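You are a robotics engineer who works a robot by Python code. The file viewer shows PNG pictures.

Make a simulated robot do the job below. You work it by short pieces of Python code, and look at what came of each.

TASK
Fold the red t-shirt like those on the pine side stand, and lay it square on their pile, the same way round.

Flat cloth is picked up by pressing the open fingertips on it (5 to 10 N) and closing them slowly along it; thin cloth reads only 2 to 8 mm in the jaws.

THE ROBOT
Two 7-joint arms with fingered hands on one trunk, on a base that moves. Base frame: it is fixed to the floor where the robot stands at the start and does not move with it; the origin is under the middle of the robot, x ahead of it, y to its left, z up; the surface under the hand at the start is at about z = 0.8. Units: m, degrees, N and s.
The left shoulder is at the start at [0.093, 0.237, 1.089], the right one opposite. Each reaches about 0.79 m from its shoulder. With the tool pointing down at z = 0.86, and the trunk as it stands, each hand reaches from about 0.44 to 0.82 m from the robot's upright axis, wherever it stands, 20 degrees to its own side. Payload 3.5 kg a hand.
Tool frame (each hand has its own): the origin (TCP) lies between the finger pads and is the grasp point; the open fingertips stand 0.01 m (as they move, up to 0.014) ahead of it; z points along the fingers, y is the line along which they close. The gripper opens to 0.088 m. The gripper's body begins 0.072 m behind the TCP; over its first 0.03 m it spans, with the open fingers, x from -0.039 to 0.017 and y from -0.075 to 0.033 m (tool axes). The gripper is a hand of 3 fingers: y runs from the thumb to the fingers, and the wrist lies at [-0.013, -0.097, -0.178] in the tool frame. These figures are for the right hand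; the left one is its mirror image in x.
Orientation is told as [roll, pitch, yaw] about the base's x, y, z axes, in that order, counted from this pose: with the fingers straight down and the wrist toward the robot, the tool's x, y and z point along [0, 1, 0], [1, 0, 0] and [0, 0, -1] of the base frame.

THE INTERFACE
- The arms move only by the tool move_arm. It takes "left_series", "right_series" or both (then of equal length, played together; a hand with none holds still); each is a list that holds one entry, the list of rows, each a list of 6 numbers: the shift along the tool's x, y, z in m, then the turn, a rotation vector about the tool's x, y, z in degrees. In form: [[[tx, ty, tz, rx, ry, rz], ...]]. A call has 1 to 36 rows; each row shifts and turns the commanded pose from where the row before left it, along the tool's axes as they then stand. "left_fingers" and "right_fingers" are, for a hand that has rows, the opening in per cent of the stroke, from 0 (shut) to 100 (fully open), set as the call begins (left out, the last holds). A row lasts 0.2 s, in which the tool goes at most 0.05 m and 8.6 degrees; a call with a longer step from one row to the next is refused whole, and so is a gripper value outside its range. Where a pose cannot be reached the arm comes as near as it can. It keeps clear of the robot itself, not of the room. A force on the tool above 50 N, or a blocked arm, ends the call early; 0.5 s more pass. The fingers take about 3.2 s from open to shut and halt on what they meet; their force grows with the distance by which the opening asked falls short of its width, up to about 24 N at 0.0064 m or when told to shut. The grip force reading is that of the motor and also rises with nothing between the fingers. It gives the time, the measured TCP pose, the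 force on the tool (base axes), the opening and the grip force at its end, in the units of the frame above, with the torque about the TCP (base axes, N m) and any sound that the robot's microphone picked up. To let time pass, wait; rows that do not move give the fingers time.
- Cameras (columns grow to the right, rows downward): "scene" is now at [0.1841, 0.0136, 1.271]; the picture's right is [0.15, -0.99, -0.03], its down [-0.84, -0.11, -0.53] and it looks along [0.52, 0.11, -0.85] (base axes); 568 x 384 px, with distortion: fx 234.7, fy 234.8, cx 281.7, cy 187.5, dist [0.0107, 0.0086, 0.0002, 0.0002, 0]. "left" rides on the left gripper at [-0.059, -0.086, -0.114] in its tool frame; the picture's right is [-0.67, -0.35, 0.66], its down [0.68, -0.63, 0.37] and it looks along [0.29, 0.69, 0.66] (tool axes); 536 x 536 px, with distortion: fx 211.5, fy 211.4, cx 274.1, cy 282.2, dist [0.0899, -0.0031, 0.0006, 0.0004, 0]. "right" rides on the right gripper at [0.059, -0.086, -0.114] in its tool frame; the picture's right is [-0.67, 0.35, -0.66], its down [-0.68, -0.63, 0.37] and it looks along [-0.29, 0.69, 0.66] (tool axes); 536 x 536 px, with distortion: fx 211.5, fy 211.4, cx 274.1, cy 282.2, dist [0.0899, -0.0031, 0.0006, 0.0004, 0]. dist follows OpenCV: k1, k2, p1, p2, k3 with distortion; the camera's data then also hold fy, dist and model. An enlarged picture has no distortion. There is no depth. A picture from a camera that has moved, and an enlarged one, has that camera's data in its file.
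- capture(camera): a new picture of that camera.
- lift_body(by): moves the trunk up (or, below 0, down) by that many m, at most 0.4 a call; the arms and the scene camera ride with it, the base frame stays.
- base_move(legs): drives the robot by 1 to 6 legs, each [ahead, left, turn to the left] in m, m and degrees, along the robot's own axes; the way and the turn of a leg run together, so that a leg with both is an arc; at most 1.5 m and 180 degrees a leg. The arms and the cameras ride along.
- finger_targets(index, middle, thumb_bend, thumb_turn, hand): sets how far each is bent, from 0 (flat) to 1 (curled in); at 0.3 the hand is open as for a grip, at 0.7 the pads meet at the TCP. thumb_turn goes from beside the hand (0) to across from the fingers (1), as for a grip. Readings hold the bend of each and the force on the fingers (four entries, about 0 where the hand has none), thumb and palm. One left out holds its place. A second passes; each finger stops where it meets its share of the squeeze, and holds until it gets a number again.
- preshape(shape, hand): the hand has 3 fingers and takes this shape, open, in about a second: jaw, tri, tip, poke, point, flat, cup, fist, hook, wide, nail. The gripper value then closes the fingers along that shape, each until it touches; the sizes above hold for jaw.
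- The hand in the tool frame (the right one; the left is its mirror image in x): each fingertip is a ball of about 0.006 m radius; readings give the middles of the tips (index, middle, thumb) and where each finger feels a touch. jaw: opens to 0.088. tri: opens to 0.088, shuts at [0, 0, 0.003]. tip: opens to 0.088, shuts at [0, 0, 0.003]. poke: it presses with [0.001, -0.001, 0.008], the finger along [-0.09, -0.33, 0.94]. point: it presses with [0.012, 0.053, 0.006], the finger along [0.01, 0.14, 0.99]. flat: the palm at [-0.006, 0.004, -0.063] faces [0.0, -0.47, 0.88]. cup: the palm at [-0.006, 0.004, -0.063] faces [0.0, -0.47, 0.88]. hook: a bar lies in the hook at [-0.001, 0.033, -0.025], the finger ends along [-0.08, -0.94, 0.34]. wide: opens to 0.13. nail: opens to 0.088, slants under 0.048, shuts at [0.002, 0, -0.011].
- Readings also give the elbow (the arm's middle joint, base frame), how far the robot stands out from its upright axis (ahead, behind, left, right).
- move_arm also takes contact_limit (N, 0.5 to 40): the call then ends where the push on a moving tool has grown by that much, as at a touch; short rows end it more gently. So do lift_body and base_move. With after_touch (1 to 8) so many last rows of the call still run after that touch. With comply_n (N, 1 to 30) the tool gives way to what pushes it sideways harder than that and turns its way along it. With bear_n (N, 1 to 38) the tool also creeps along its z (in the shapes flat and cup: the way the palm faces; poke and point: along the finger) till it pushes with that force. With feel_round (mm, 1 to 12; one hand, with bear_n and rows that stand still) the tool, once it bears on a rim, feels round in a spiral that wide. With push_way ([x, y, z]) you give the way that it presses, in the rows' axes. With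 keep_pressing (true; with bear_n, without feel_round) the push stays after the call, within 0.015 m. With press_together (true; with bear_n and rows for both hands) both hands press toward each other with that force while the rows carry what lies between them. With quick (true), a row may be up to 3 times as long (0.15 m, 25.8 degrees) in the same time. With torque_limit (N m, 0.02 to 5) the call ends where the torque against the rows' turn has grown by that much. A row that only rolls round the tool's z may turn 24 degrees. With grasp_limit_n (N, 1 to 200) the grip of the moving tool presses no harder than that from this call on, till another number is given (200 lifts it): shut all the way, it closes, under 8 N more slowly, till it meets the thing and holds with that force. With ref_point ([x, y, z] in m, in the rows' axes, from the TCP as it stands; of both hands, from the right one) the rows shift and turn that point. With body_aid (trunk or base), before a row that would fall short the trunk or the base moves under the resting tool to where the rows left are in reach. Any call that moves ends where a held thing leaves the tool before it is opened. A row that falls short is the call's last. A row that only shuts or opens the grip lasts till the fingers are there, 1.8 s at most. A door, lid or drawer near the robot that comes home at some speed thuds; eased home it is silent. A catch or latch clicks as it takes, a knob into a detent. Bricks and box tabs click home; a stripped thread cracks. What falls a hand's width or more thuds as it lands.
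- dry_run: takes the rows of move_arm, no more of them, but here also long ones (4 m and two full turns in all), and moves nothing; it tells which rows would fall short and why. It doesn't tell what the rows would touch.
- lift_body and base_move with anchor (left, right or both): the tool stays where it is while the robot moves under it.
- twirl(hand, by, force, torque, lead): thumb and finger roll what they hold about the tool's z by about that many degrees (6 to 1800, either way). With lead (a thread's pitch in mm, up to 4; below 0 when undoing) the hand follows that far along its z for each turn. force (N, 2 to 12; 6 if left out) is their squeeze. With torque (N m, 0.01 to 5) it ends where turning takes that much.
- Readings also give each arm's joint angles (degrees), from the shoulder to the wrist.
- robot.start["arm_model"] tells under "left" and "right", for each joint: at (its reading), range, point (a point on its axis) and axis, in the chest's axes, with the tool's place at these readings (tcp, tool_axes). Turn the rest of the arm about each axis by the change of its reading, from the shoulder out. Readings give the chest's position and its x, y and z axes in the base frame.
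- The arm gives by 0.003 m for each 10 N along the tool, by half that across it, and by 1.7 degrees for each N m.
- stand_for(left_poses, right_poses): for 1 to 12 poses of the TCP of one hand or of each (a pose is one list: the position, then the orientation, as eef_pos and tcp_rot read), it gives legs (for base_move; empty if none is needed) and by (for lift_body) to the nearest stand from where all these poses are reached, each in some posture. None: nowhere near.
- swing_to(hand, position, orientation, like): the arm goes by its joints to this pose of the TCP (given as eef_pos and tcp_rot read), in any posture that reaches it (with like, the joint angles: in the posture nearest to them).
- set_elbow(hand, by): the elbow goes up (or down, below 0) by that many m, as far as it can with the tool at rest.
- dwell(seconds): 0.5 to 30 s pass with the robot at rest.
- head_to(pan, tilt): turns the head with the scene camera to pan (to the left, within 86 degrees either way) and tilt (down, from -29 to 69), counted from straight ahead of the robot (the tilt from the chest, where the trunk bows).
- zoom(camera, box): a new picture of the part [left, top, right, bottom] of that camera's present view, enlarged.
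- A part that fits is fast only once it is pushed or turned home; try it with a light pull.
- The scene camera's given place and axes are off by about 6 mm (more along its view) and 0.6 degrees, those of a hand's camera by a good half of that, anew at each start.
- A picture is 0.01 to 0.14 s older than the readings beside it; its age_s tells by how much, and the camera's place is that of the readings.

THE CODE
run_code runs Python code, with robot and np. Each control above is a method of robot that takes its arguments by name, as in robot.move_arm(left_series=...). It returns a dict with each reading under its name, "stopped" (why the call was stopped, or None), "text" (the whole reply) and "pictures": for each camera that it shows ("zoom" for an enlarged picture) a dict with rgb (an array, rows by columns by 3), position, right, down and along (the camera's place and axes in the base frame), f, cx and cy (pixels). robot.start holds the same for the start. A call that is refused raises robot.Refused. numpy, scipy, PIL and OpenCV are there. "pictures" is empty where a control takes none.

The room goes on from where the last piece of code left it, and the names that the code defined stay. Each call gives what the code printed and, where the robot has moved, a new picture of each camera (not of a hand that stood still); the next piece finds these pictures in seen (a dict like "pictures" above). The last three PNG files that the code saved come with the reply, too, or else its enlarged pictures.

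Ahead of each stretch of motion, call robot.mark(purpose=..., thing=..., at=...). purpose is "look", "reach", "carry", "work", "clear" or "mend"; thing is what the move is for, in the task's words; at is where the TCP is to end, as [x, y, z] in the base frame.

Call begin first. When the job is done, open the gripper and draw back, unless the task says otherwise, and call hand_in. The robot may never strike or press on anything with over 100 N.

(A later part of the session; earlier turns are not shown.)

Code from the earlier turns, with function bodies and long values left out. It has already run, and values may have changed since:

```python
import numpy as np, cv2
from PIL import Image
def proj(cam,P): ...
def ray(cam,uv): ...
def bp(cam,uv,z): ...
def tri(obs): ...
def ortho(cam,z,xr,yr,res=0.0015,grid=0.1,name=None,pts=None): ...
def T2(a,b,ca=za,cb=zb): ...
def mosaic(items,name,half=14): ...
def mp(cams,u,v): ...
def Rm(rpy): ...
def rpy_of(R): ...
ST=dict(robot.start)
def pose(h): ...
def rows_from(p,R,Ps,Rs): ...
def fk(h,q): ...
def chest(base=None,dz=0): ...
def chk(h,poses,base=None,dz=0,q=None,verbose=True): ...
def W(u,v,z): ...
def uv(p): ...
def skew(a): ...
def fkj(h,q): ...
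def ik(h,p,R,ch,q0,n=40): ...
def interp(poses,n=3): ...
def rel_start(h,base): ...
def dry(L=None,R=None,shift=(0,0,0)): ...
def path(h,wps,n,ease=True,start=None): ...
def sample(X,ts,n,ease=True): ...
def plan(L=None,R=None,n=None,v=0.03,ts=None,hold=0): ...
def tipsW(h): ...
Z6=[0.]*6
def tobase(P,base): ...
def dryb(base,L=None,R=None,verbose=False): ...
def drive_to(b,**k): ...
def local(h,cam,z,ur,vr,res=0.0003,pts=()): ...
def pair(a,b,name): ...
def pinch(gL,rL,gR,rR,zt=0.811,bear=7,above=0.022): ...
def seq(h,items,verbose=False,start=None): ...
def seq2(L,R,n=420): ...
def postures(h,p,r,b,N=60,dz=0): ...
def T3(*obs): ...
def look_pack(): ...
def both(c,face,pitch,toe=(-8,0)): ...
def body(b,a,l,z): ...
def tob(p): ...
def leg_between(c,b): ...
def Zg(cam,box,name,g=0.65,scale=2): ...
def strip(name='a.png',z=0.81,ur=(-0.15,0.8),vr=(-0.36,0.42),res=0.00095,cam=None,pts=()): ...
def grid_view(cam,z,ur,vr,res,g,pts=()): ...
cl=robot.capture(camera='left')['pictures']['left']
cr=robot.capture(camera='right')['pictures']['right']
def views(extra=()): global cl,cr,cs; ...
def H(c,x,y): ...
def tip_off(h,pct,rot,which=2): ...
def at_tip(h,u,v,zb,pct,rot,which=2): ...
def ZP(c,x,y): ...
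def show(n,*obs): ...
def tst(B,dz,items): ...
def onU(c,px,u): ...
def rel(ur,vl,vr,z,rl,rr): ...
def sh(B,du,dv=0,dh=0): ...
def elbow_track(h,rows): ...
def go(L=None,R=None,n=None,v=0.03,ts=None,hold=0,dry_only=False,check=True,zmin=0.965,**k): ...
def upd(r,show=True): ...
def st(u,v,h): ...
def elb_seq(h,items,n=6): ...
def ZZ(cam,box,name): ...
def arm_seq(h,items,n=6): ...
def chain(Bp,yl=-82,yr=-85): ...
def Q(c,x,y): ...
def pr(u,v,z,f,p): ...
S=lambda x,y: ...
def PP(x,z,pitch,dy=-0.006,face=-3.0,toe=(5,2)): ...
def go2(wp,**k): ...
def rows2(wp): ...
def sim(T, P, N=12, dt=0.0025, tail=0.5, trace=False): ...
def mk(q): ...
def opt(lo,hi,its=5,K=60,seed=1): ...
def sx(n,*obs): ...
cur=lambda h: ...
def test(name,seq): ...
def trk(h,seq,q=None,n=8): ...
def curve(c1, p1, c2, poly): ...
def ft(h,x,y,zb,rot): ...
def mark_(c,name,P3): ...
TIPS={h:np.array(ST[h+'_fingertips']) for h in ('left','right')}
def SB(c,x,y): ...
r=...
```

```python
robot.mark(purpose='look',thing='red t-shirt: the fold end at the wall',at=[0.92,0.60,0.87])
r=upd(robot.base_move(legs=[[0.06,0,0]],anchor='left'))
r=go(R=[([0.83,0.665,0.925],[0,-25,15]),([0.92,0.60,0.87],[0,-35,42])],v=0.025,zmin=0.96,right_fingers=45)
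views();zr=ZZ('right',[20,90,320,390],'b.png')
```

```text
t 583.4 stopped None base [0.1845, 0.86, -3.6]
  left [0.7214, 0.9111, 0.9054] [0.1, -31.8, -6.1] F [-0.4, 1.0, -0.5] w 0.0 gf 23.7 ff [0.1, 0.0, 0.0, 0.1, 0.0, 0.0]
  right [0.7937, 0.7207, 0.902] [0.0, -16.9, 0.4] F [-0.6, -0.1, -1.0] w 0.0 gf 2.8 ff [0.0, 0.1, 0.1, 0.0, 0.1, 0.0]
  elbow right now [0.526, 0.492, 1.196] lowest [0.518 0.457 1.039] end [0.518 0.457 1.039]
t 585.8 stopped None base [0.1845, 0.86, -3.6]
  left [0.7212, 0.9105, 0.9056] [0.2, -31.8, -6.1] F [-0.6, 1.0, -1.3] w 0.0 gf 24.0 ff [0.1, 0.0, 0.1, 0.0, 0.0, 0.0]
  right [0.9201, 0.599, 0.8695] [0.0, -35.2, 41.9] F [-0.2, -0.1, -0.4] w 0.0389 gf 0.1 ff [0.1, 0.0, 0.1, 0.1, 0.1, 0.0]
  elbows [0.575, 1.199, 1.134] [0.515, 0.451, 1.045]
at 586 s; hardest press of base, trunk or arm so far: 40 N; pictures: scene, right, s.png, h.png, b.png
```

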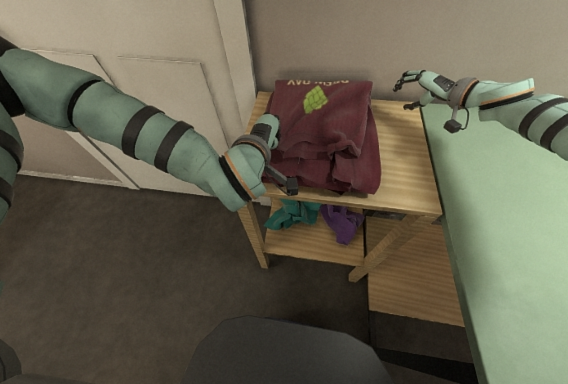

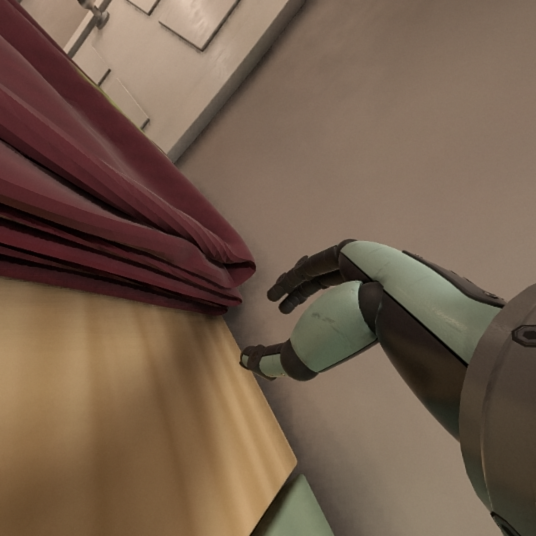

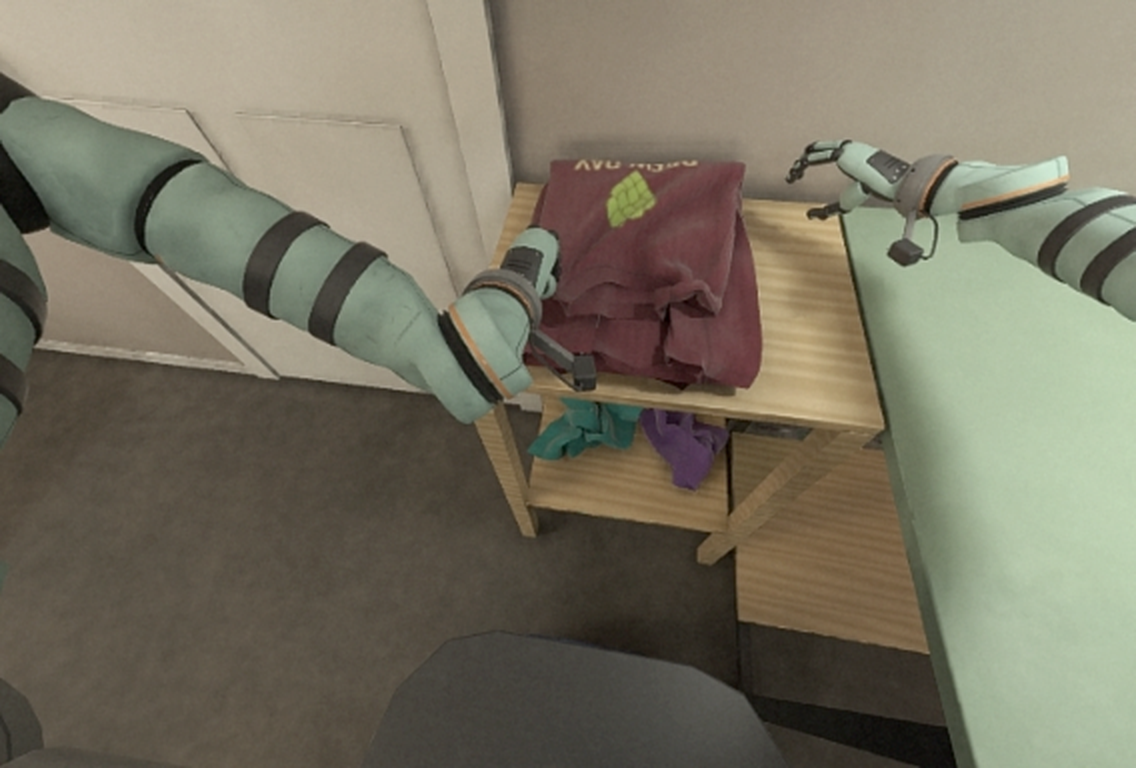

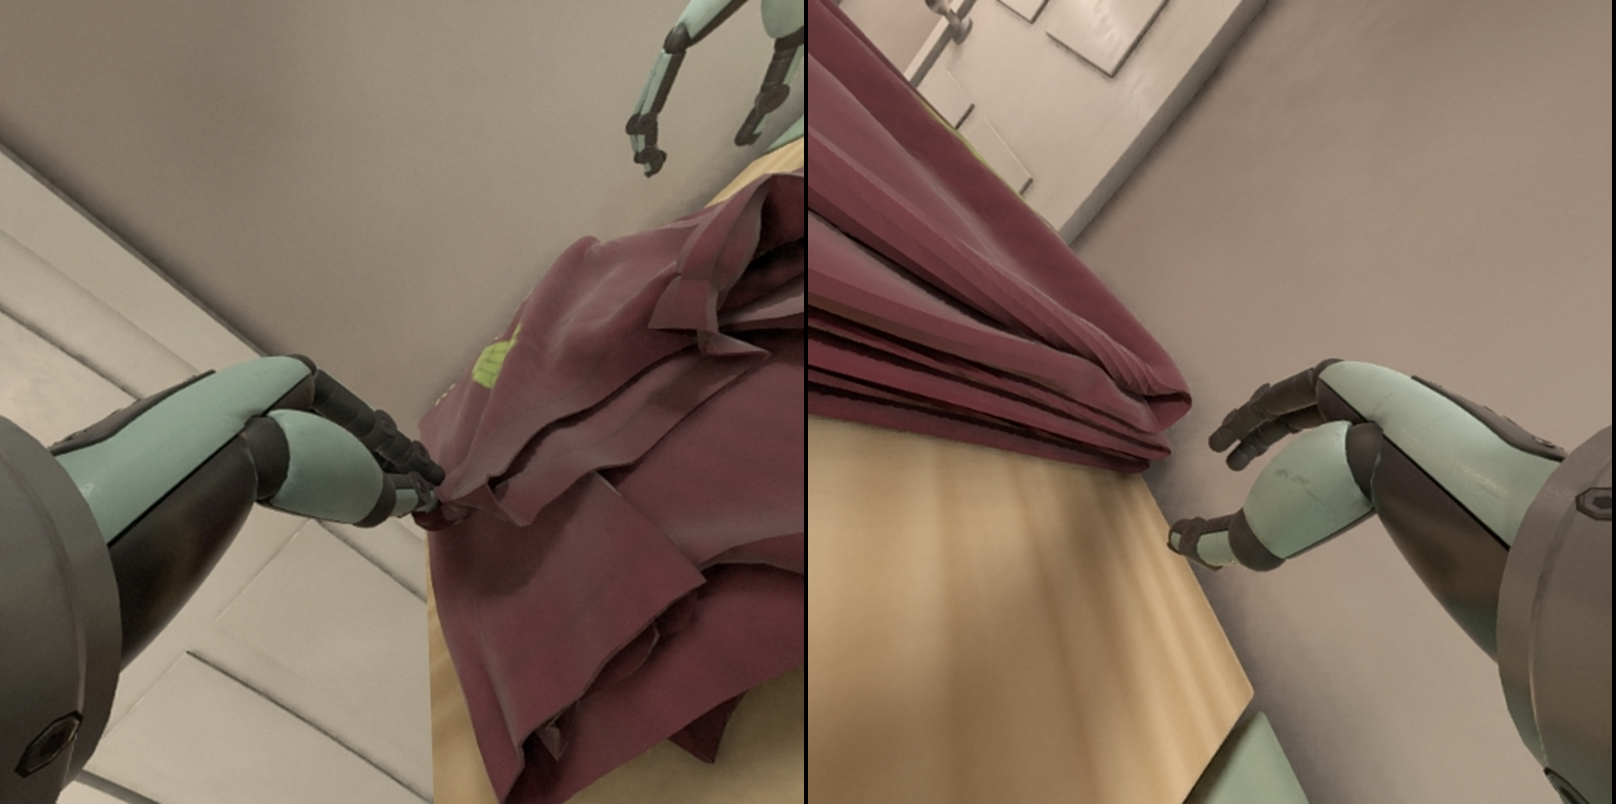

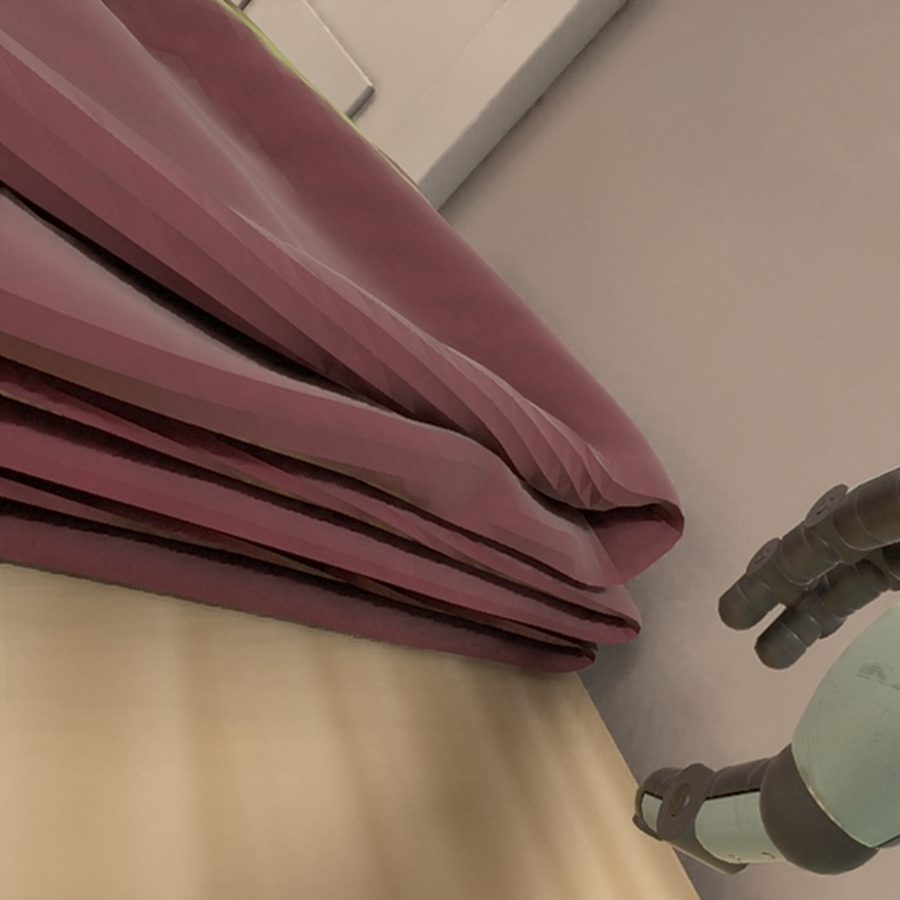

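```python
zs=ZZ('scene',[255,65,395,205],'c.png')
def onY(c,p,y):
    a=bp(*Q(c,*p),0.8);o=np.array(c['position']);t=(y-o[1])/(a[1]-o[1]);return np.round(o+t*(a-o),3)
for n,p in (('loop tip',(683,515)),('loop low bend',(615,585)),('pile top far',(640,628)),('pile low far',(596,660)),('hump',(470,440)),('loop inner',(585,515))):
    print(n,[onY(zr,p,y).tolist() for y in (0.665,0.68,0.695)])
print('stand corner',bp(*H(cr,1253,692),0.80),'edge',bp(*H(cr,1143,474),0.80))
sx('far R',Q(zr,683,515),S(747,163),H(cl,588,237))
zr3=ZZ('right',[170,225,280,335],'a.png')
# side view, straightened: plane y=0.68
xs=np.arange(0.76,1.02,0.0003);zz=np.arange(0.93,0.78,-0.0003);X,Z_=np.meshgrid(xs,zz)
m=proj(cr,np.stack([X,0.69-0.06*(X-0.7),Z_],-1)).astype(np.float32)
im=cv2.remap(np.ascontiguousarray(cr['rgb']),m[...,0],m[...,1],cv2.INTER_CUBIC);im=np.clip(255*(im/255.)**0.7,0,255).astype(np.uint8)
for x in np.arange(0.8,1.02,0.05): i=int((x-0.76)/0.0003);cv2.line(im,(i,0),(i,20),(255,255,0));cv2.putText(im,'%.2f'%x,(i+2,14),0,0.45,(255,255,0))
for z in np.arange(0.8,0.93,0.02): i=int((0.93-z)/0.0003);cv2.line(im,(0,i),(20,i),(255,255,0));cv2.putText(im,'%.2f'%z,(22,i),0,0.45,(255,255,0))
Image.fromarray(im).save('b.png')
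```

```text
loop tip [[0.96, 0.665, 0.882], [0.984, 0.68, 0.878], [1.008, 0.695, 0.873]]
loop low bend [[0.963, 0.665, 0.849], [0.987, 0.68, 0.84], [1.012, 0.695, 0.832]]
pile top far [[0.998, 0.665, 0.835], [1.027, 0.68, 0.825], [1.056, 0.695, 0.814]]
pile low far [[0.993, 0.665, 0.815], [1.022, 0.68, 0.802], [1.05, 0.695, 0.789]]
hump [[0.88, 0.665, 0.87], [0.893, 0.68, 0.864], [0.906, 0.695, 0.858]]
loop inner [[0.925, 0.665, 0.866], [0.945, 0.68, 0.86], [0.964, 0.695, 0.854]]
stand corner [0.99492595 0.51292595 0.8       ] edge [1.00901081 0.67265897 0.8       ]
far R [0.965 0.672 0.878] [[-7.8, -0.4], [2.5, -1.1], [-2.5, 2.3]]
at 586 s; hardest press of base, trunk or arm so far: 40 N; pictures: c.png, a.png, b.png
```

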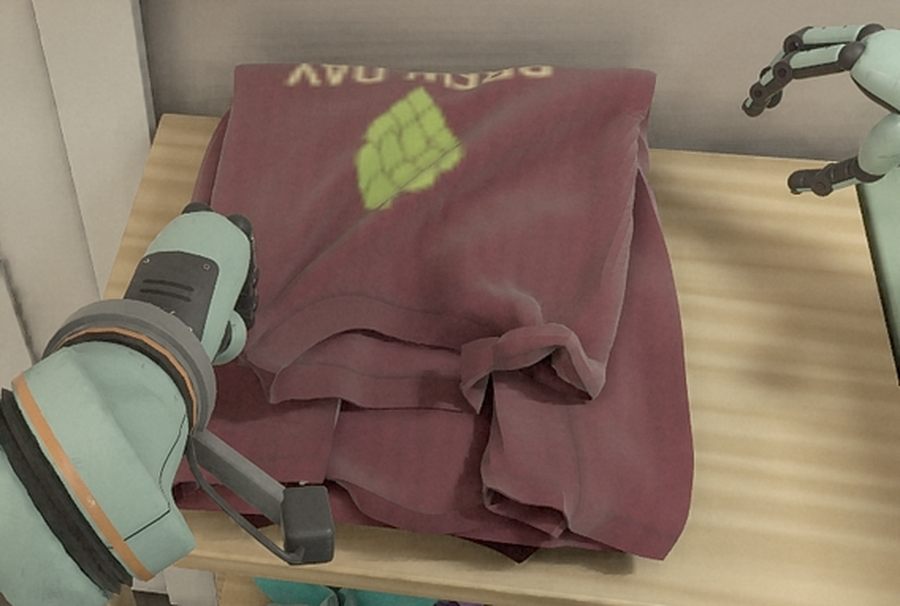

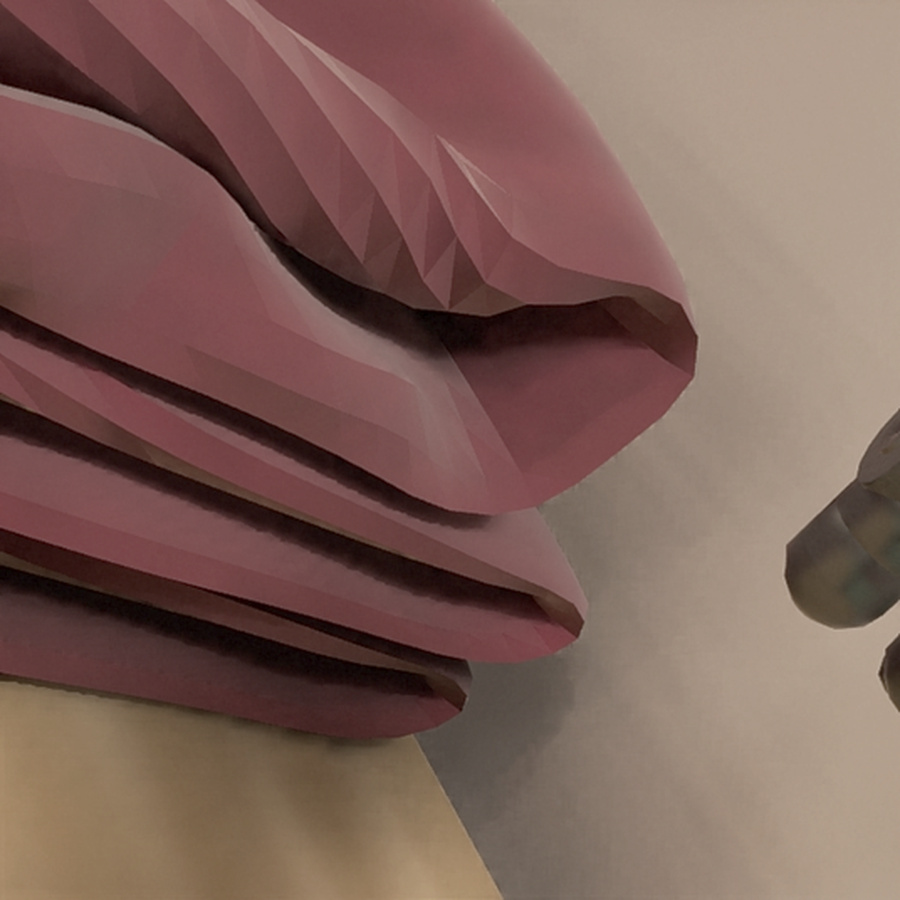

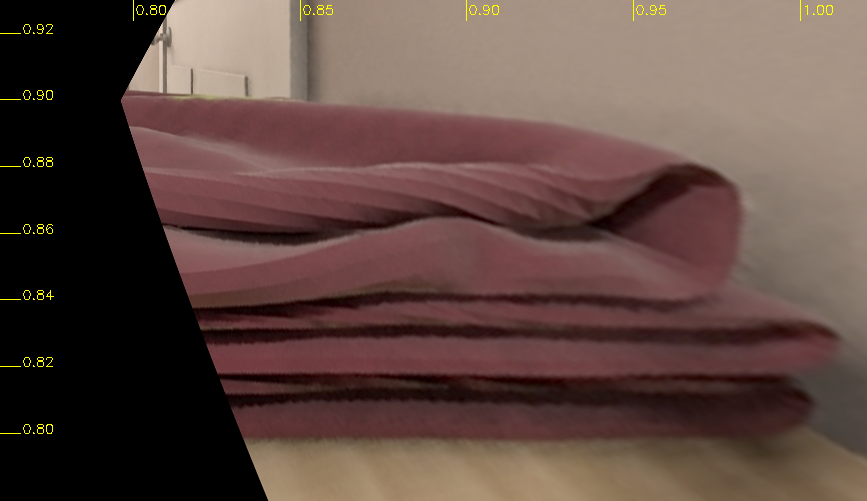

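```python
import inspect
print(TIPS if 'TIPS' in globals() else None)
print(pose('left'),pose('right'))
views()
```

```text
{'left': array([[-0.0055,  0.0498,  0.0028],
       [ 0.0102,  0.0494,  0.0031],
       [ 0.0002, -0.0508,  0.0013]]), 'right': array([[ 0.0052,  0.0492,  0.0016],
       [-0.009 ,  0.0502,  0.0033],
       [ 0.    , -0.0502,  0.0014]])}
(array([0.7212, 0.9105, 0.9056]), array([[ 0.10443442,  0.84508055,  0.52433988],
       [ 0.99452735, -0.09031306, -0.05252524],
       [ 0.00296668,  0.5269558 , -0.84988752]])) (array([0.9201, 0.599 , 0.8695]), array([[-6.67832555e-01,  6.08210383e-01,  4.29045229e-01],
       [ 7.44311546e-01,  5.45715966e-01,  3.84960267e-01],
       [ 2.77555756e-17,  5.76432316e-01, -8.17144898e-01]]))
at 586 s; hardest press of base, trunk or arm so far: 40 N; pictures: s.png, h.png
```

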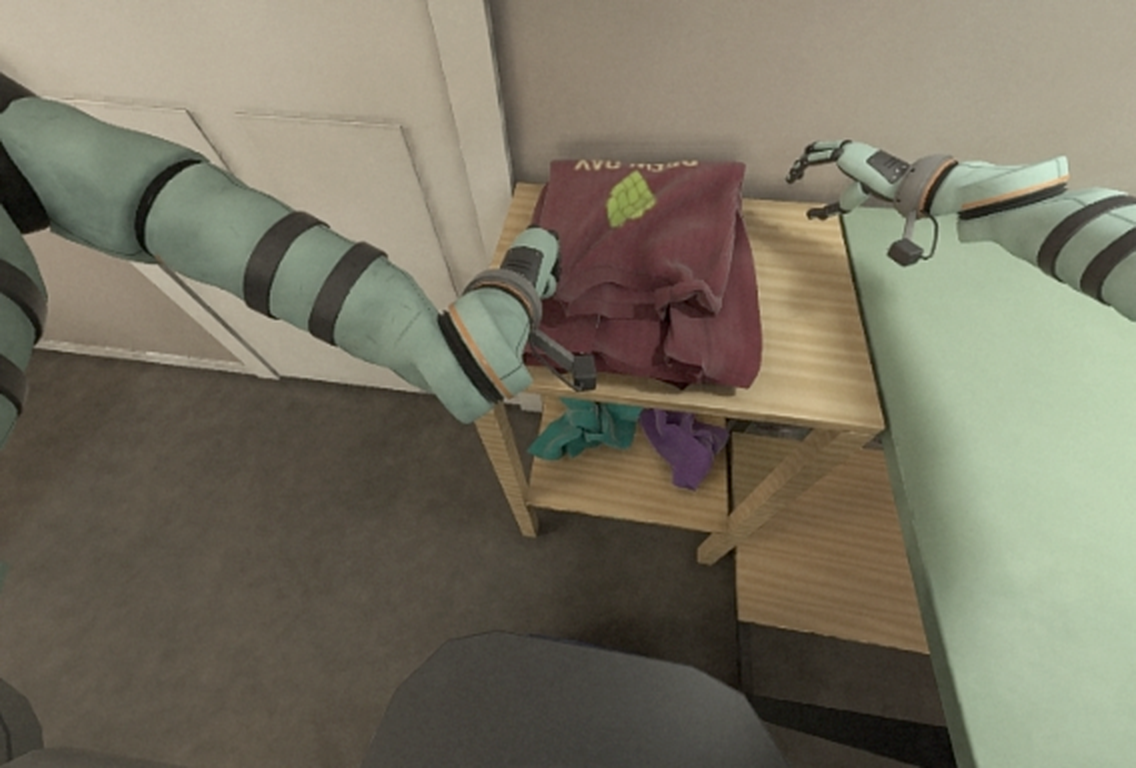

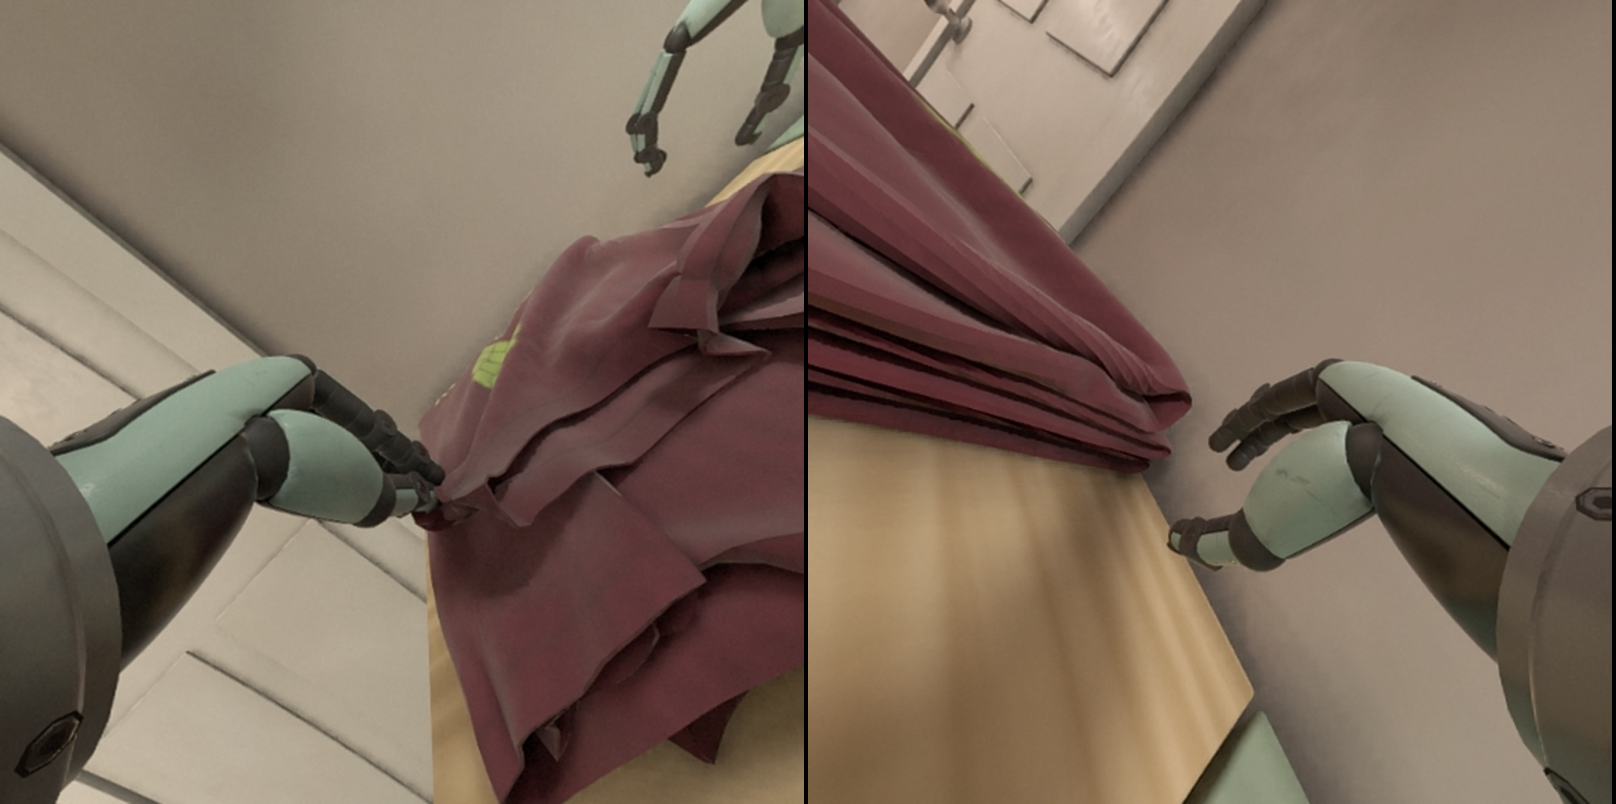

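```python
zs=ZZ('scene',[255,70,395,210],'a.png')
zl=ZZ('left',[260,90,536,366],'b.png')
zr=ZZ('right',[0,50,280,330],'c.png')
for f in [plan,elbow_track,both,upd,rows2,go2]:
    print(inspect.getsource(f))
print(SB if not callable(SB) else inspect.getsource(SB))
```

```text
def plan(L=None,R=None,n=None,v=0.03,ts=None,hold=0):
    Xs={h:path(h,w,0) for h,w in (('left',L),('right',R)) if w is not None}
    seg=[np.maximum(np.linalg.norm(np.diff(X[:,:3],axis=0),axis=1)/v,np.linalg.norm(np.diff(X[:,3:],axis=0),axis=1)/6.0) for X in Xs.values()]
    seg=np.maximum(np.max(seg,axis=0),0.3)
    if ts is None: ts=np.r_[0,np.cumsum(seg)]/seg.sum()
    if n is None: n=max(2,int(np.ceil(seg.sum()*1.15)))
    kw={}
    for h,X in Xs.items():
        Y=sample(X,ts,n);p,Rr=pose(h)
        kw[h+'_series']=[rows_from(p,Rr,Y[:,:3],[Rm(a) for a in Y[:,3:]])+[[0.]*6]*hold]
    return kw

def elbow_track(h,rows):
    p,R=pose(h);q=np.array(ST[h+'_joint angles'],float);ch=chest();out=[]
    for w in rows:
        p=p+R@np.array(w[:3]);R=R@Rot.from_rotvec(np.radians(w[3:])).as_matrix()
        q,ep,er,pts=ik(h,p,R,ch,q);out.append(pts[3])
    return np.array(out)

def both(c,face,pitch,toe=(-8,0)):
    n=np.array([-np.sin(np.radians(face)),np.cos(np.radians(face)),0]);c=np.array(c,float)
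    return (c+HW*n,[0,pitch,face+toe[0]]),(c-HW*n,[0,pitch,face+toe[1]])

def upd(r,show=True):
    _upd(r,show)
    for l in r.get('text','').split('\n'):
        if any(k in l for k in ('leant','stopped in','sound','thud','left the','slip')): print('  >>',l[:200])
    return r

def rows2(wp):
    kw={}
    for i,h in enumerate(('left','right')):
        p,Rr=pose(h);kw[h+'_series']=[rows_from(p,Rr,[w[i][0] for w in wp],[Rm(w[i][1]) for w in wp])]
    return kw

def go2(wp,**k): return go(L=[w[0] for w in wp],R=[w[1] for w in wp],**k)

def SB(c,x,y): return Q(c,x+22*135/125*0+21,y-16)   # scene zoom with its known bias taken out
at 586 s; hardest press of base, trunk or arm so far: 40 N; pictures: a.png, b.png, c.png
```

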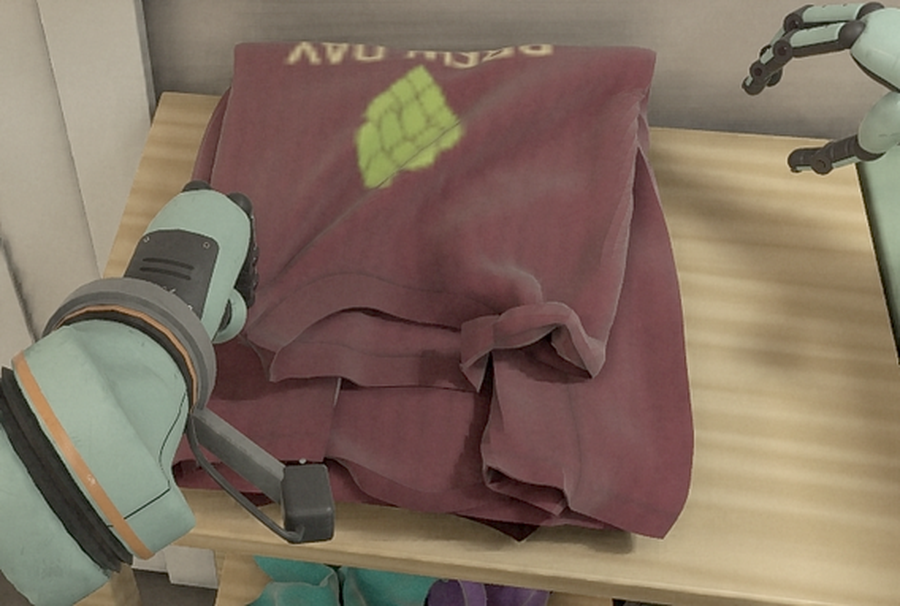

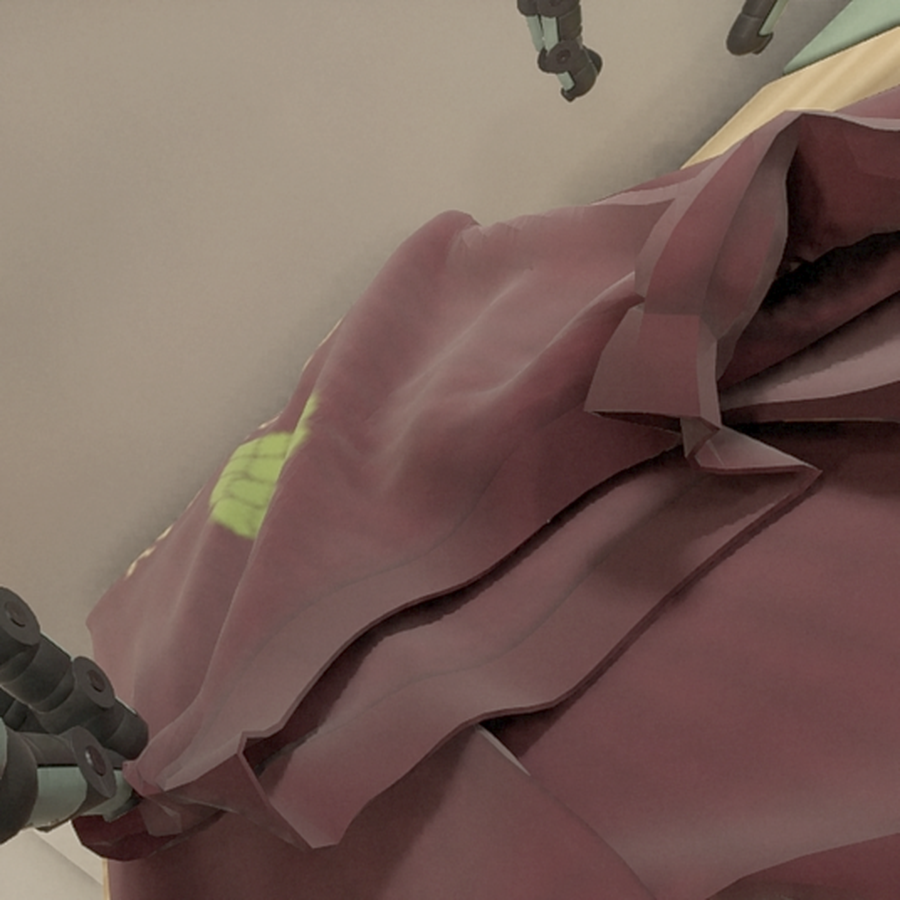

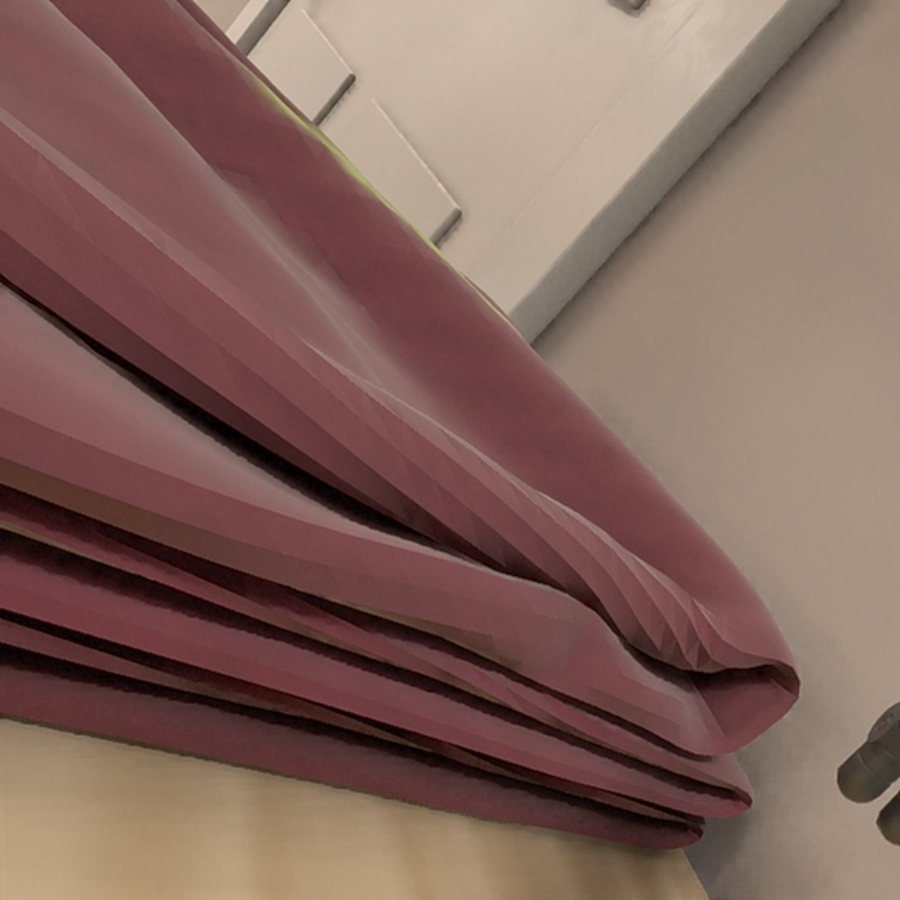

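```python
sx('loop right top',SB(zs,655,50),Q(zl,470,215),Q(zr,795,675))
sx('loop right top (hands only)',Q(zl,470,215),Q(zr,795,675))
sx('loop left top',SB(zs,235,45),Q(zl,88,620))
sx('band corner A',SB(zs,462,322),Q(zl,588,410))
sx('band corner B',SB(zs,473,388),Q(zl,820,470))
sx('arch top',SB(zs,560,320),Q(zl,795,115))
sx('seam start',SB(zs,495,345),Q(zl,715,335))
sx('seam start up',SB(zs,497,316),Q(zl,640,300))
sx('left back collar corner',SB(zs,272,378),Q(zl,325,848))
for n,uv in (('pile far top',(750,800)),('pile far bottom',(700,835)),('mine bottom',(720,752))):
    c,u=Q(zr,*uv);d=ray(c,u);t=(0.672-c['position'][1])/d[1];print(n,np.round(c['position']+t*d,3))
zl2=ZZ('left',[400,90,536,260],'b.png')
zs2=ZZ('scene',[315,125,375,185],'a.png')
print(ST['left_fingertips'],ST['right_fingertips'])
```

```text
loop right top [0.965 0.668 0.879] [[0.8, 6.5], [-10.2, -2.1], [-1.3, 4.7]]
loop right top (hands only) [0.959 0.666 0.877] [[-3.9, -4.0], [-7.4, 5.2]]
loop left top [0.985 0.934 0.868] [[-3.4, 0.8], [2.0, -3.1]]
band corner A [0.744 0.789 0.874] [[1.7, 1.9], [-7.0, 1.5]]
band corner B [0.718 0.78  0.849] [[1.9, 4.6], [-18.3, -1.1]]
arch top [0.723 0.747 0.898] [[1.9, 3.4], [-14.4, 3.5]]
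seam start [0.726 0.774 0.877] [[1.6, 2.5], [-9.9, 1.4]]
seam start up [0.735 0.774 0.888] [[1.9, 2.4], [-9.2, 2.1]]
left back collar corner [0.711 0.889 0.861] [[-3.2, 1.4], [3.0, -8.0]]
pile far top [1.01  0.672 0.83 ]
pile far bottom [1.004 0.672 0.809]
mine bottom [0.972 0.672 0.845]
[[-0.0065, 0.0, 0.0025], [0.0085, 0.0007, 0.0058], [0.0018, -0.0054, 0.0022]] [[0.0051, 0.0258, 0.0024], [-0.0092, 0.0258, 0.0028], [-0.0004, -0.0258, 0.0028]]
at 586 s; hardest press of base, trunk or arm so far: 40 N; pictures: b.png, a.png
```

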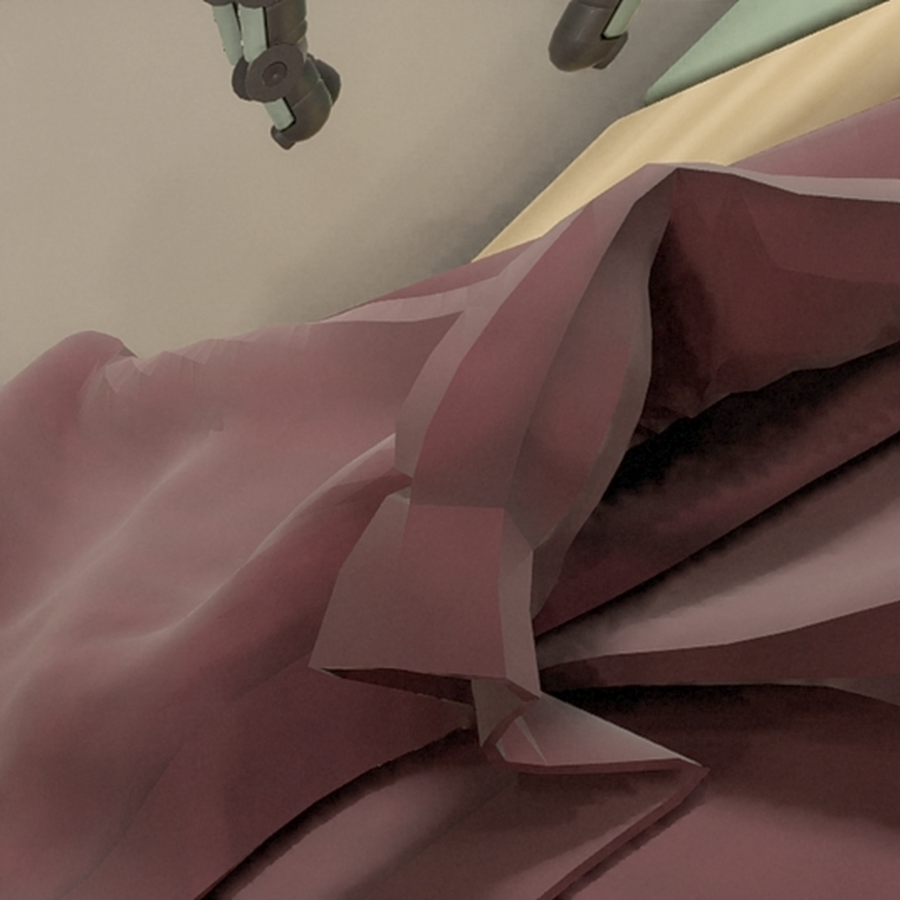

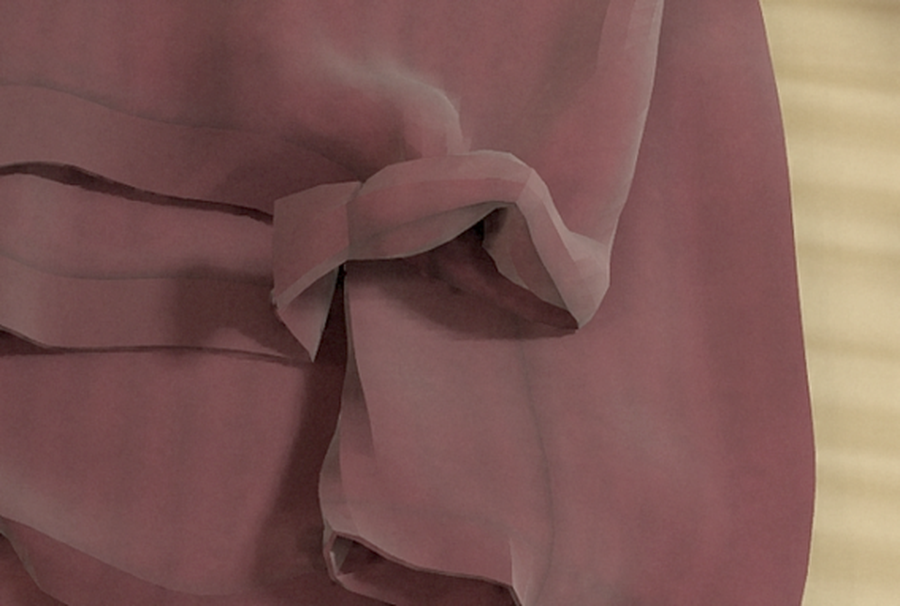

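```python
rot=[0,-50,6]
robot.mark(purpose='reach',thing='red t-shirt, right shoulder',at=[0.715,0.745,0.893])
r=go(R=[([0.87,0.61,0.92],[0,-38,35]),([0.76,0.67,0.95],[0,-45,18]),([0.715,0.73,0.92],[0,-49,8]),([0.715,0.745,0.894],rot)],v=0.03,zmin=0.93,right_fingers=60)
views()
```

```text
elbow right now [0.515, 0.451, 1.045] lowest [0.446 0.434 0.927] end [0.446 0.434 0.927]
DRY 12 rows: ELBOW LOW every row is in reach
right fingertips at the last pose, as now bent (base frame): [[0.734, 0.753, 0.913], [0.735, 0.738, 0.913], [0.701, 0.744, 0.873]]
at 586 s; hardest press of base, trunk or arm so far: 40 N; pictures: scene, s.png, h.png
```

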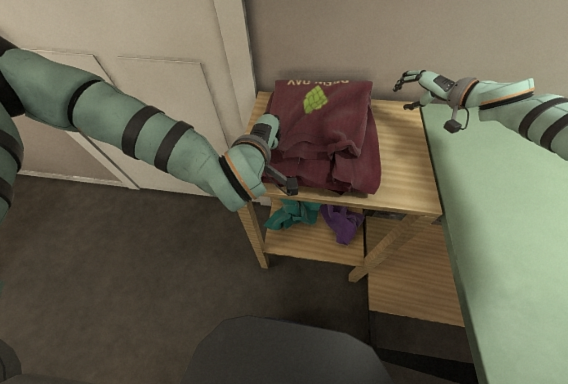

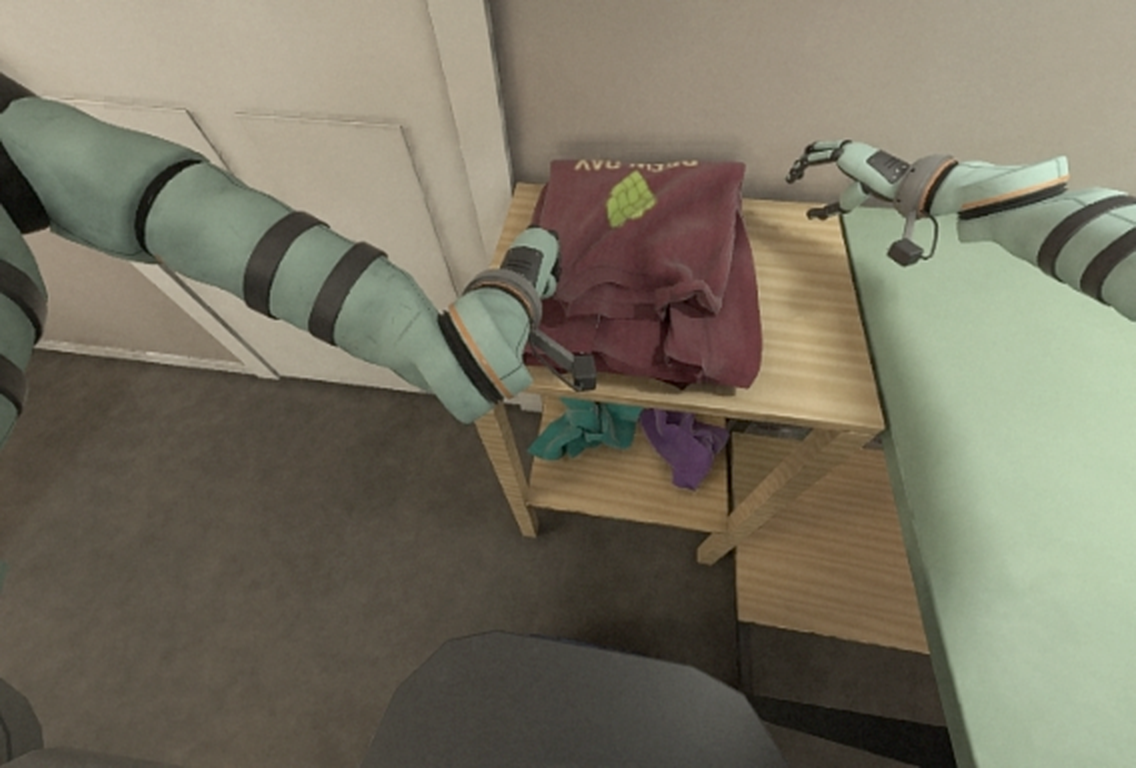

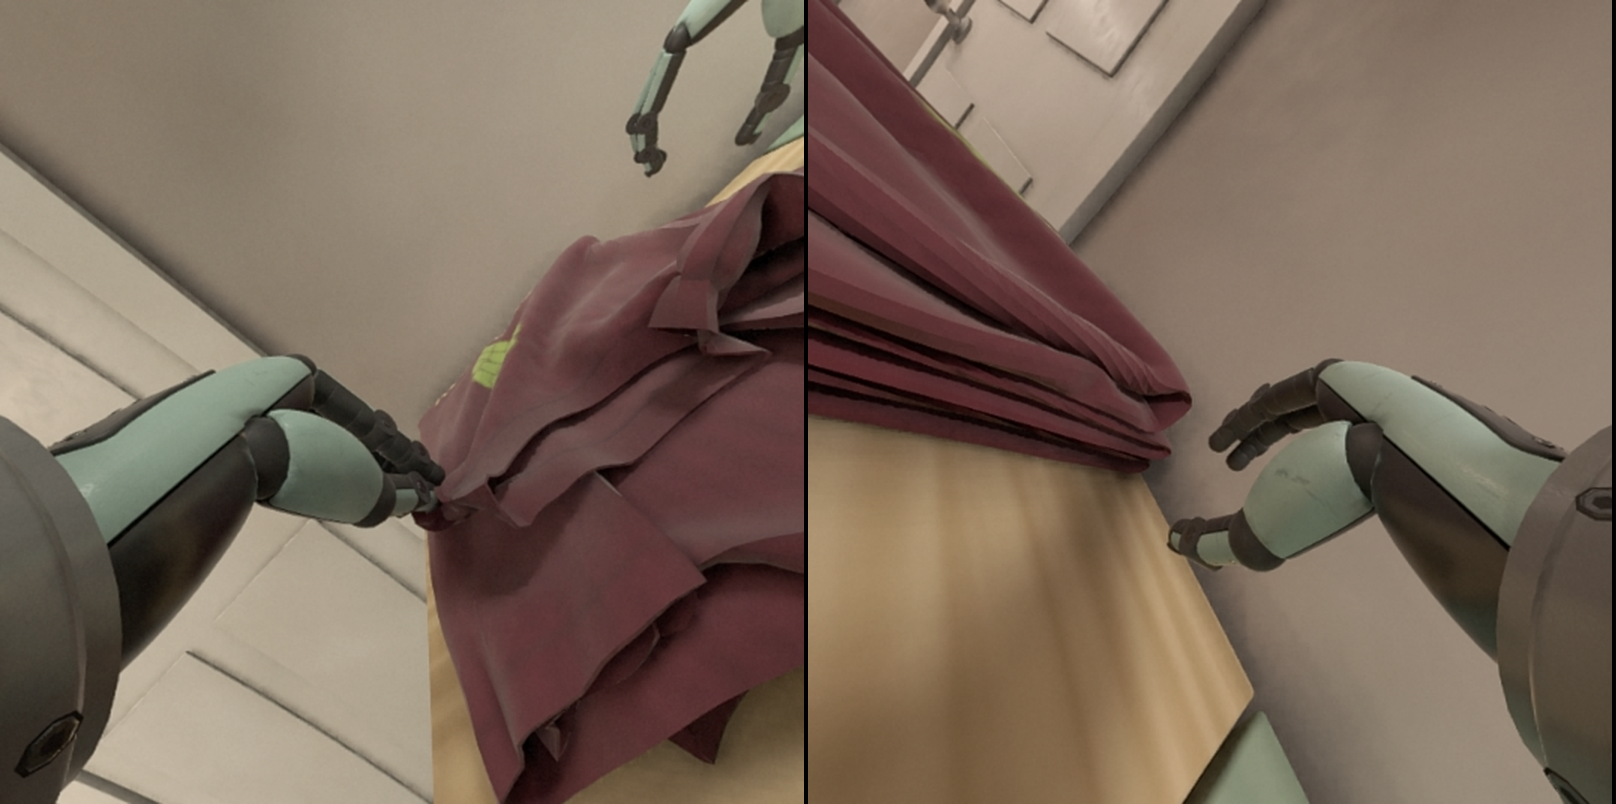

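```python
for rot in ([0,-47,6],[0,-45,6],[0,-48,12],[0,-50,15],[5,-50,6],[-5,-50,6]):
    print(rot);go(R=[([0.87,0.61,0.92],[0,-38,35]),([0.76,0.67,0.95],[0,-45,18]),([0.715,0.73,0.92],rot),([0.715,0.745,0.894],rot)],v=0.03,zmin=0.93,dry_only=True)
```

```text
[0, -47, 6]
  elbow right now [0.515, 0.451, 1.045] lowest [0.451 0.433 0.934] end [0.451 0.433 0.934]
DRY 12 rows:  every row is in reach
right fingertips at the last pose, as now bent (base frame): [[0.735, 0.753, 0.912], [0.736, 0.738, 0.912], [0.7, 0.744, 0.874]]
[0, -45, 6]
  elbow right now [0.515, 0.451, 1.045] lowest [0.454 0.434 0.937] end [0.454 0.434 0.937]
DRY 12 rows:  every row is in reach
right fingertips at the last pose, as now bent (base frame): [[0.735, 0.753, 0.911], [0.737, 0.738, 0.911], [0.699, 0.744, 0.874]]
[0, -48, 12]
  elbow right now [0.515, 0.451, 1.045] lowest [0.444 0.416 0.947] end [0.444 0.416 0.947]
DRY 12 rows:  every row is in reach
right fingertips at the last pose, as now bent (base frame): [[0.733, 0.755, 0.912], [0.737, 0.74, 0.912], [0.7, 0.743, 0.873]]
[0, -50, 15]
  elbow right now [0.515, 0.451, 1.045] lowest [0.437 0.409 0.949] end [0.437 0.409 0.949]
DRY 12 rows:  every row is in reach
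right fingertips at the last pose, as now bent (base frame): [[0.732, 0.756, 0.912], [0.736, 0.741, 0.913], [0.701, 0.742, 0.873]]
[5, -50, 6]
  elbow right now [0.515, 0.451, 1.045] lowest [0.439 0.421 0.934] end [0.439 0.421 0.934]
DRY 12 rows:  every row is in reach
right fingertips at the last pose, as now bent (base frame): [[0.733, 0.753, 0.913], [0.736, 0.738, 0.912], [0.701, 0.745, 0.873]]
[-5, -50, 6]
  elbow right now [0.515, 0.451, 1.045] lowest [0.454 0.447 0.922] end [0.454 0.447 0.922]
DRY 12 rows: ELBOW LOW every row is in reach
right fingertips at the last pose, as now bent (base frame): [[0.734, 0.753, 0.912], [0.735, 0.738, 0.913], [0.701, 0.744, 0.873]]
at 586 s; hardest press of base, trunk or arm so far: 40 N; pictures: scene
```

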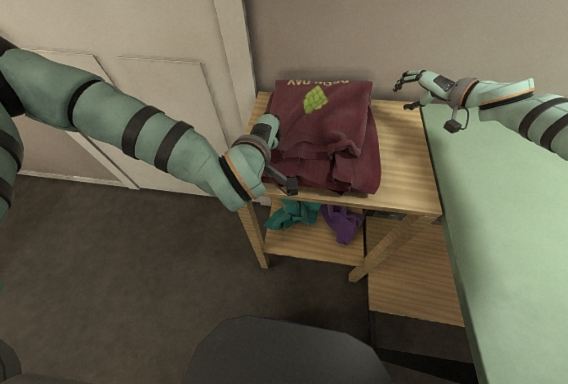

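```python
rot=[0,-48,12]
robot.mark(purpose='reach',thing='red t-shirt, right shoulder',at=[0.715,0.742,0.896])
r=go(R=[([0.87,0.61,0.92],[0,-38,35]),([0.76,0.67,0.95],[0,-45,20]),([0.715,0.728,0.92],rot),([0.715,0.742,0.896],rot)],v=0.03,zmin=0.93,right_fingers=60)
views();print(tipsW('right'))
```

```text
elbow right now [0.515, 0.451, 1.045] lowest [0.441 0.414 0.946] end [0.441 0.414 0.946]
t 589.0 stopped None base [0.1845, 0.86, -3.6]
  left [0.7215, 0.9108, 0.9053] [0.1, -31.7, -6.1] F [-0.6, 0.9, -0.7] w 0.0 gf 24.1 ff [0.1, 0.0, 0.0, 0.0, 0.0, 0.0]
  right [0.7146, 0.743, 0.8962] [-0.1, -47.6, 12.1] F [-0.2, -0.7, -0.9] w 0.0513 gf 0.1 ff [0.0, 0.0, 0.1, 0.0, 0.0, 0.1]
  elbows [0.575, 1.199, 1.134] [0.447, 0.413, 0.96]
[[0.73660032 0.75333571 0.91737095]
 [0.74028699 0.73817234 0.91847133]
 [0.6949282  0.73908473 0.87023154]]
at 589 s; hardest press of base, trunk or arm so far: 40 N; pictures: scene, right, s.png, h.png
```

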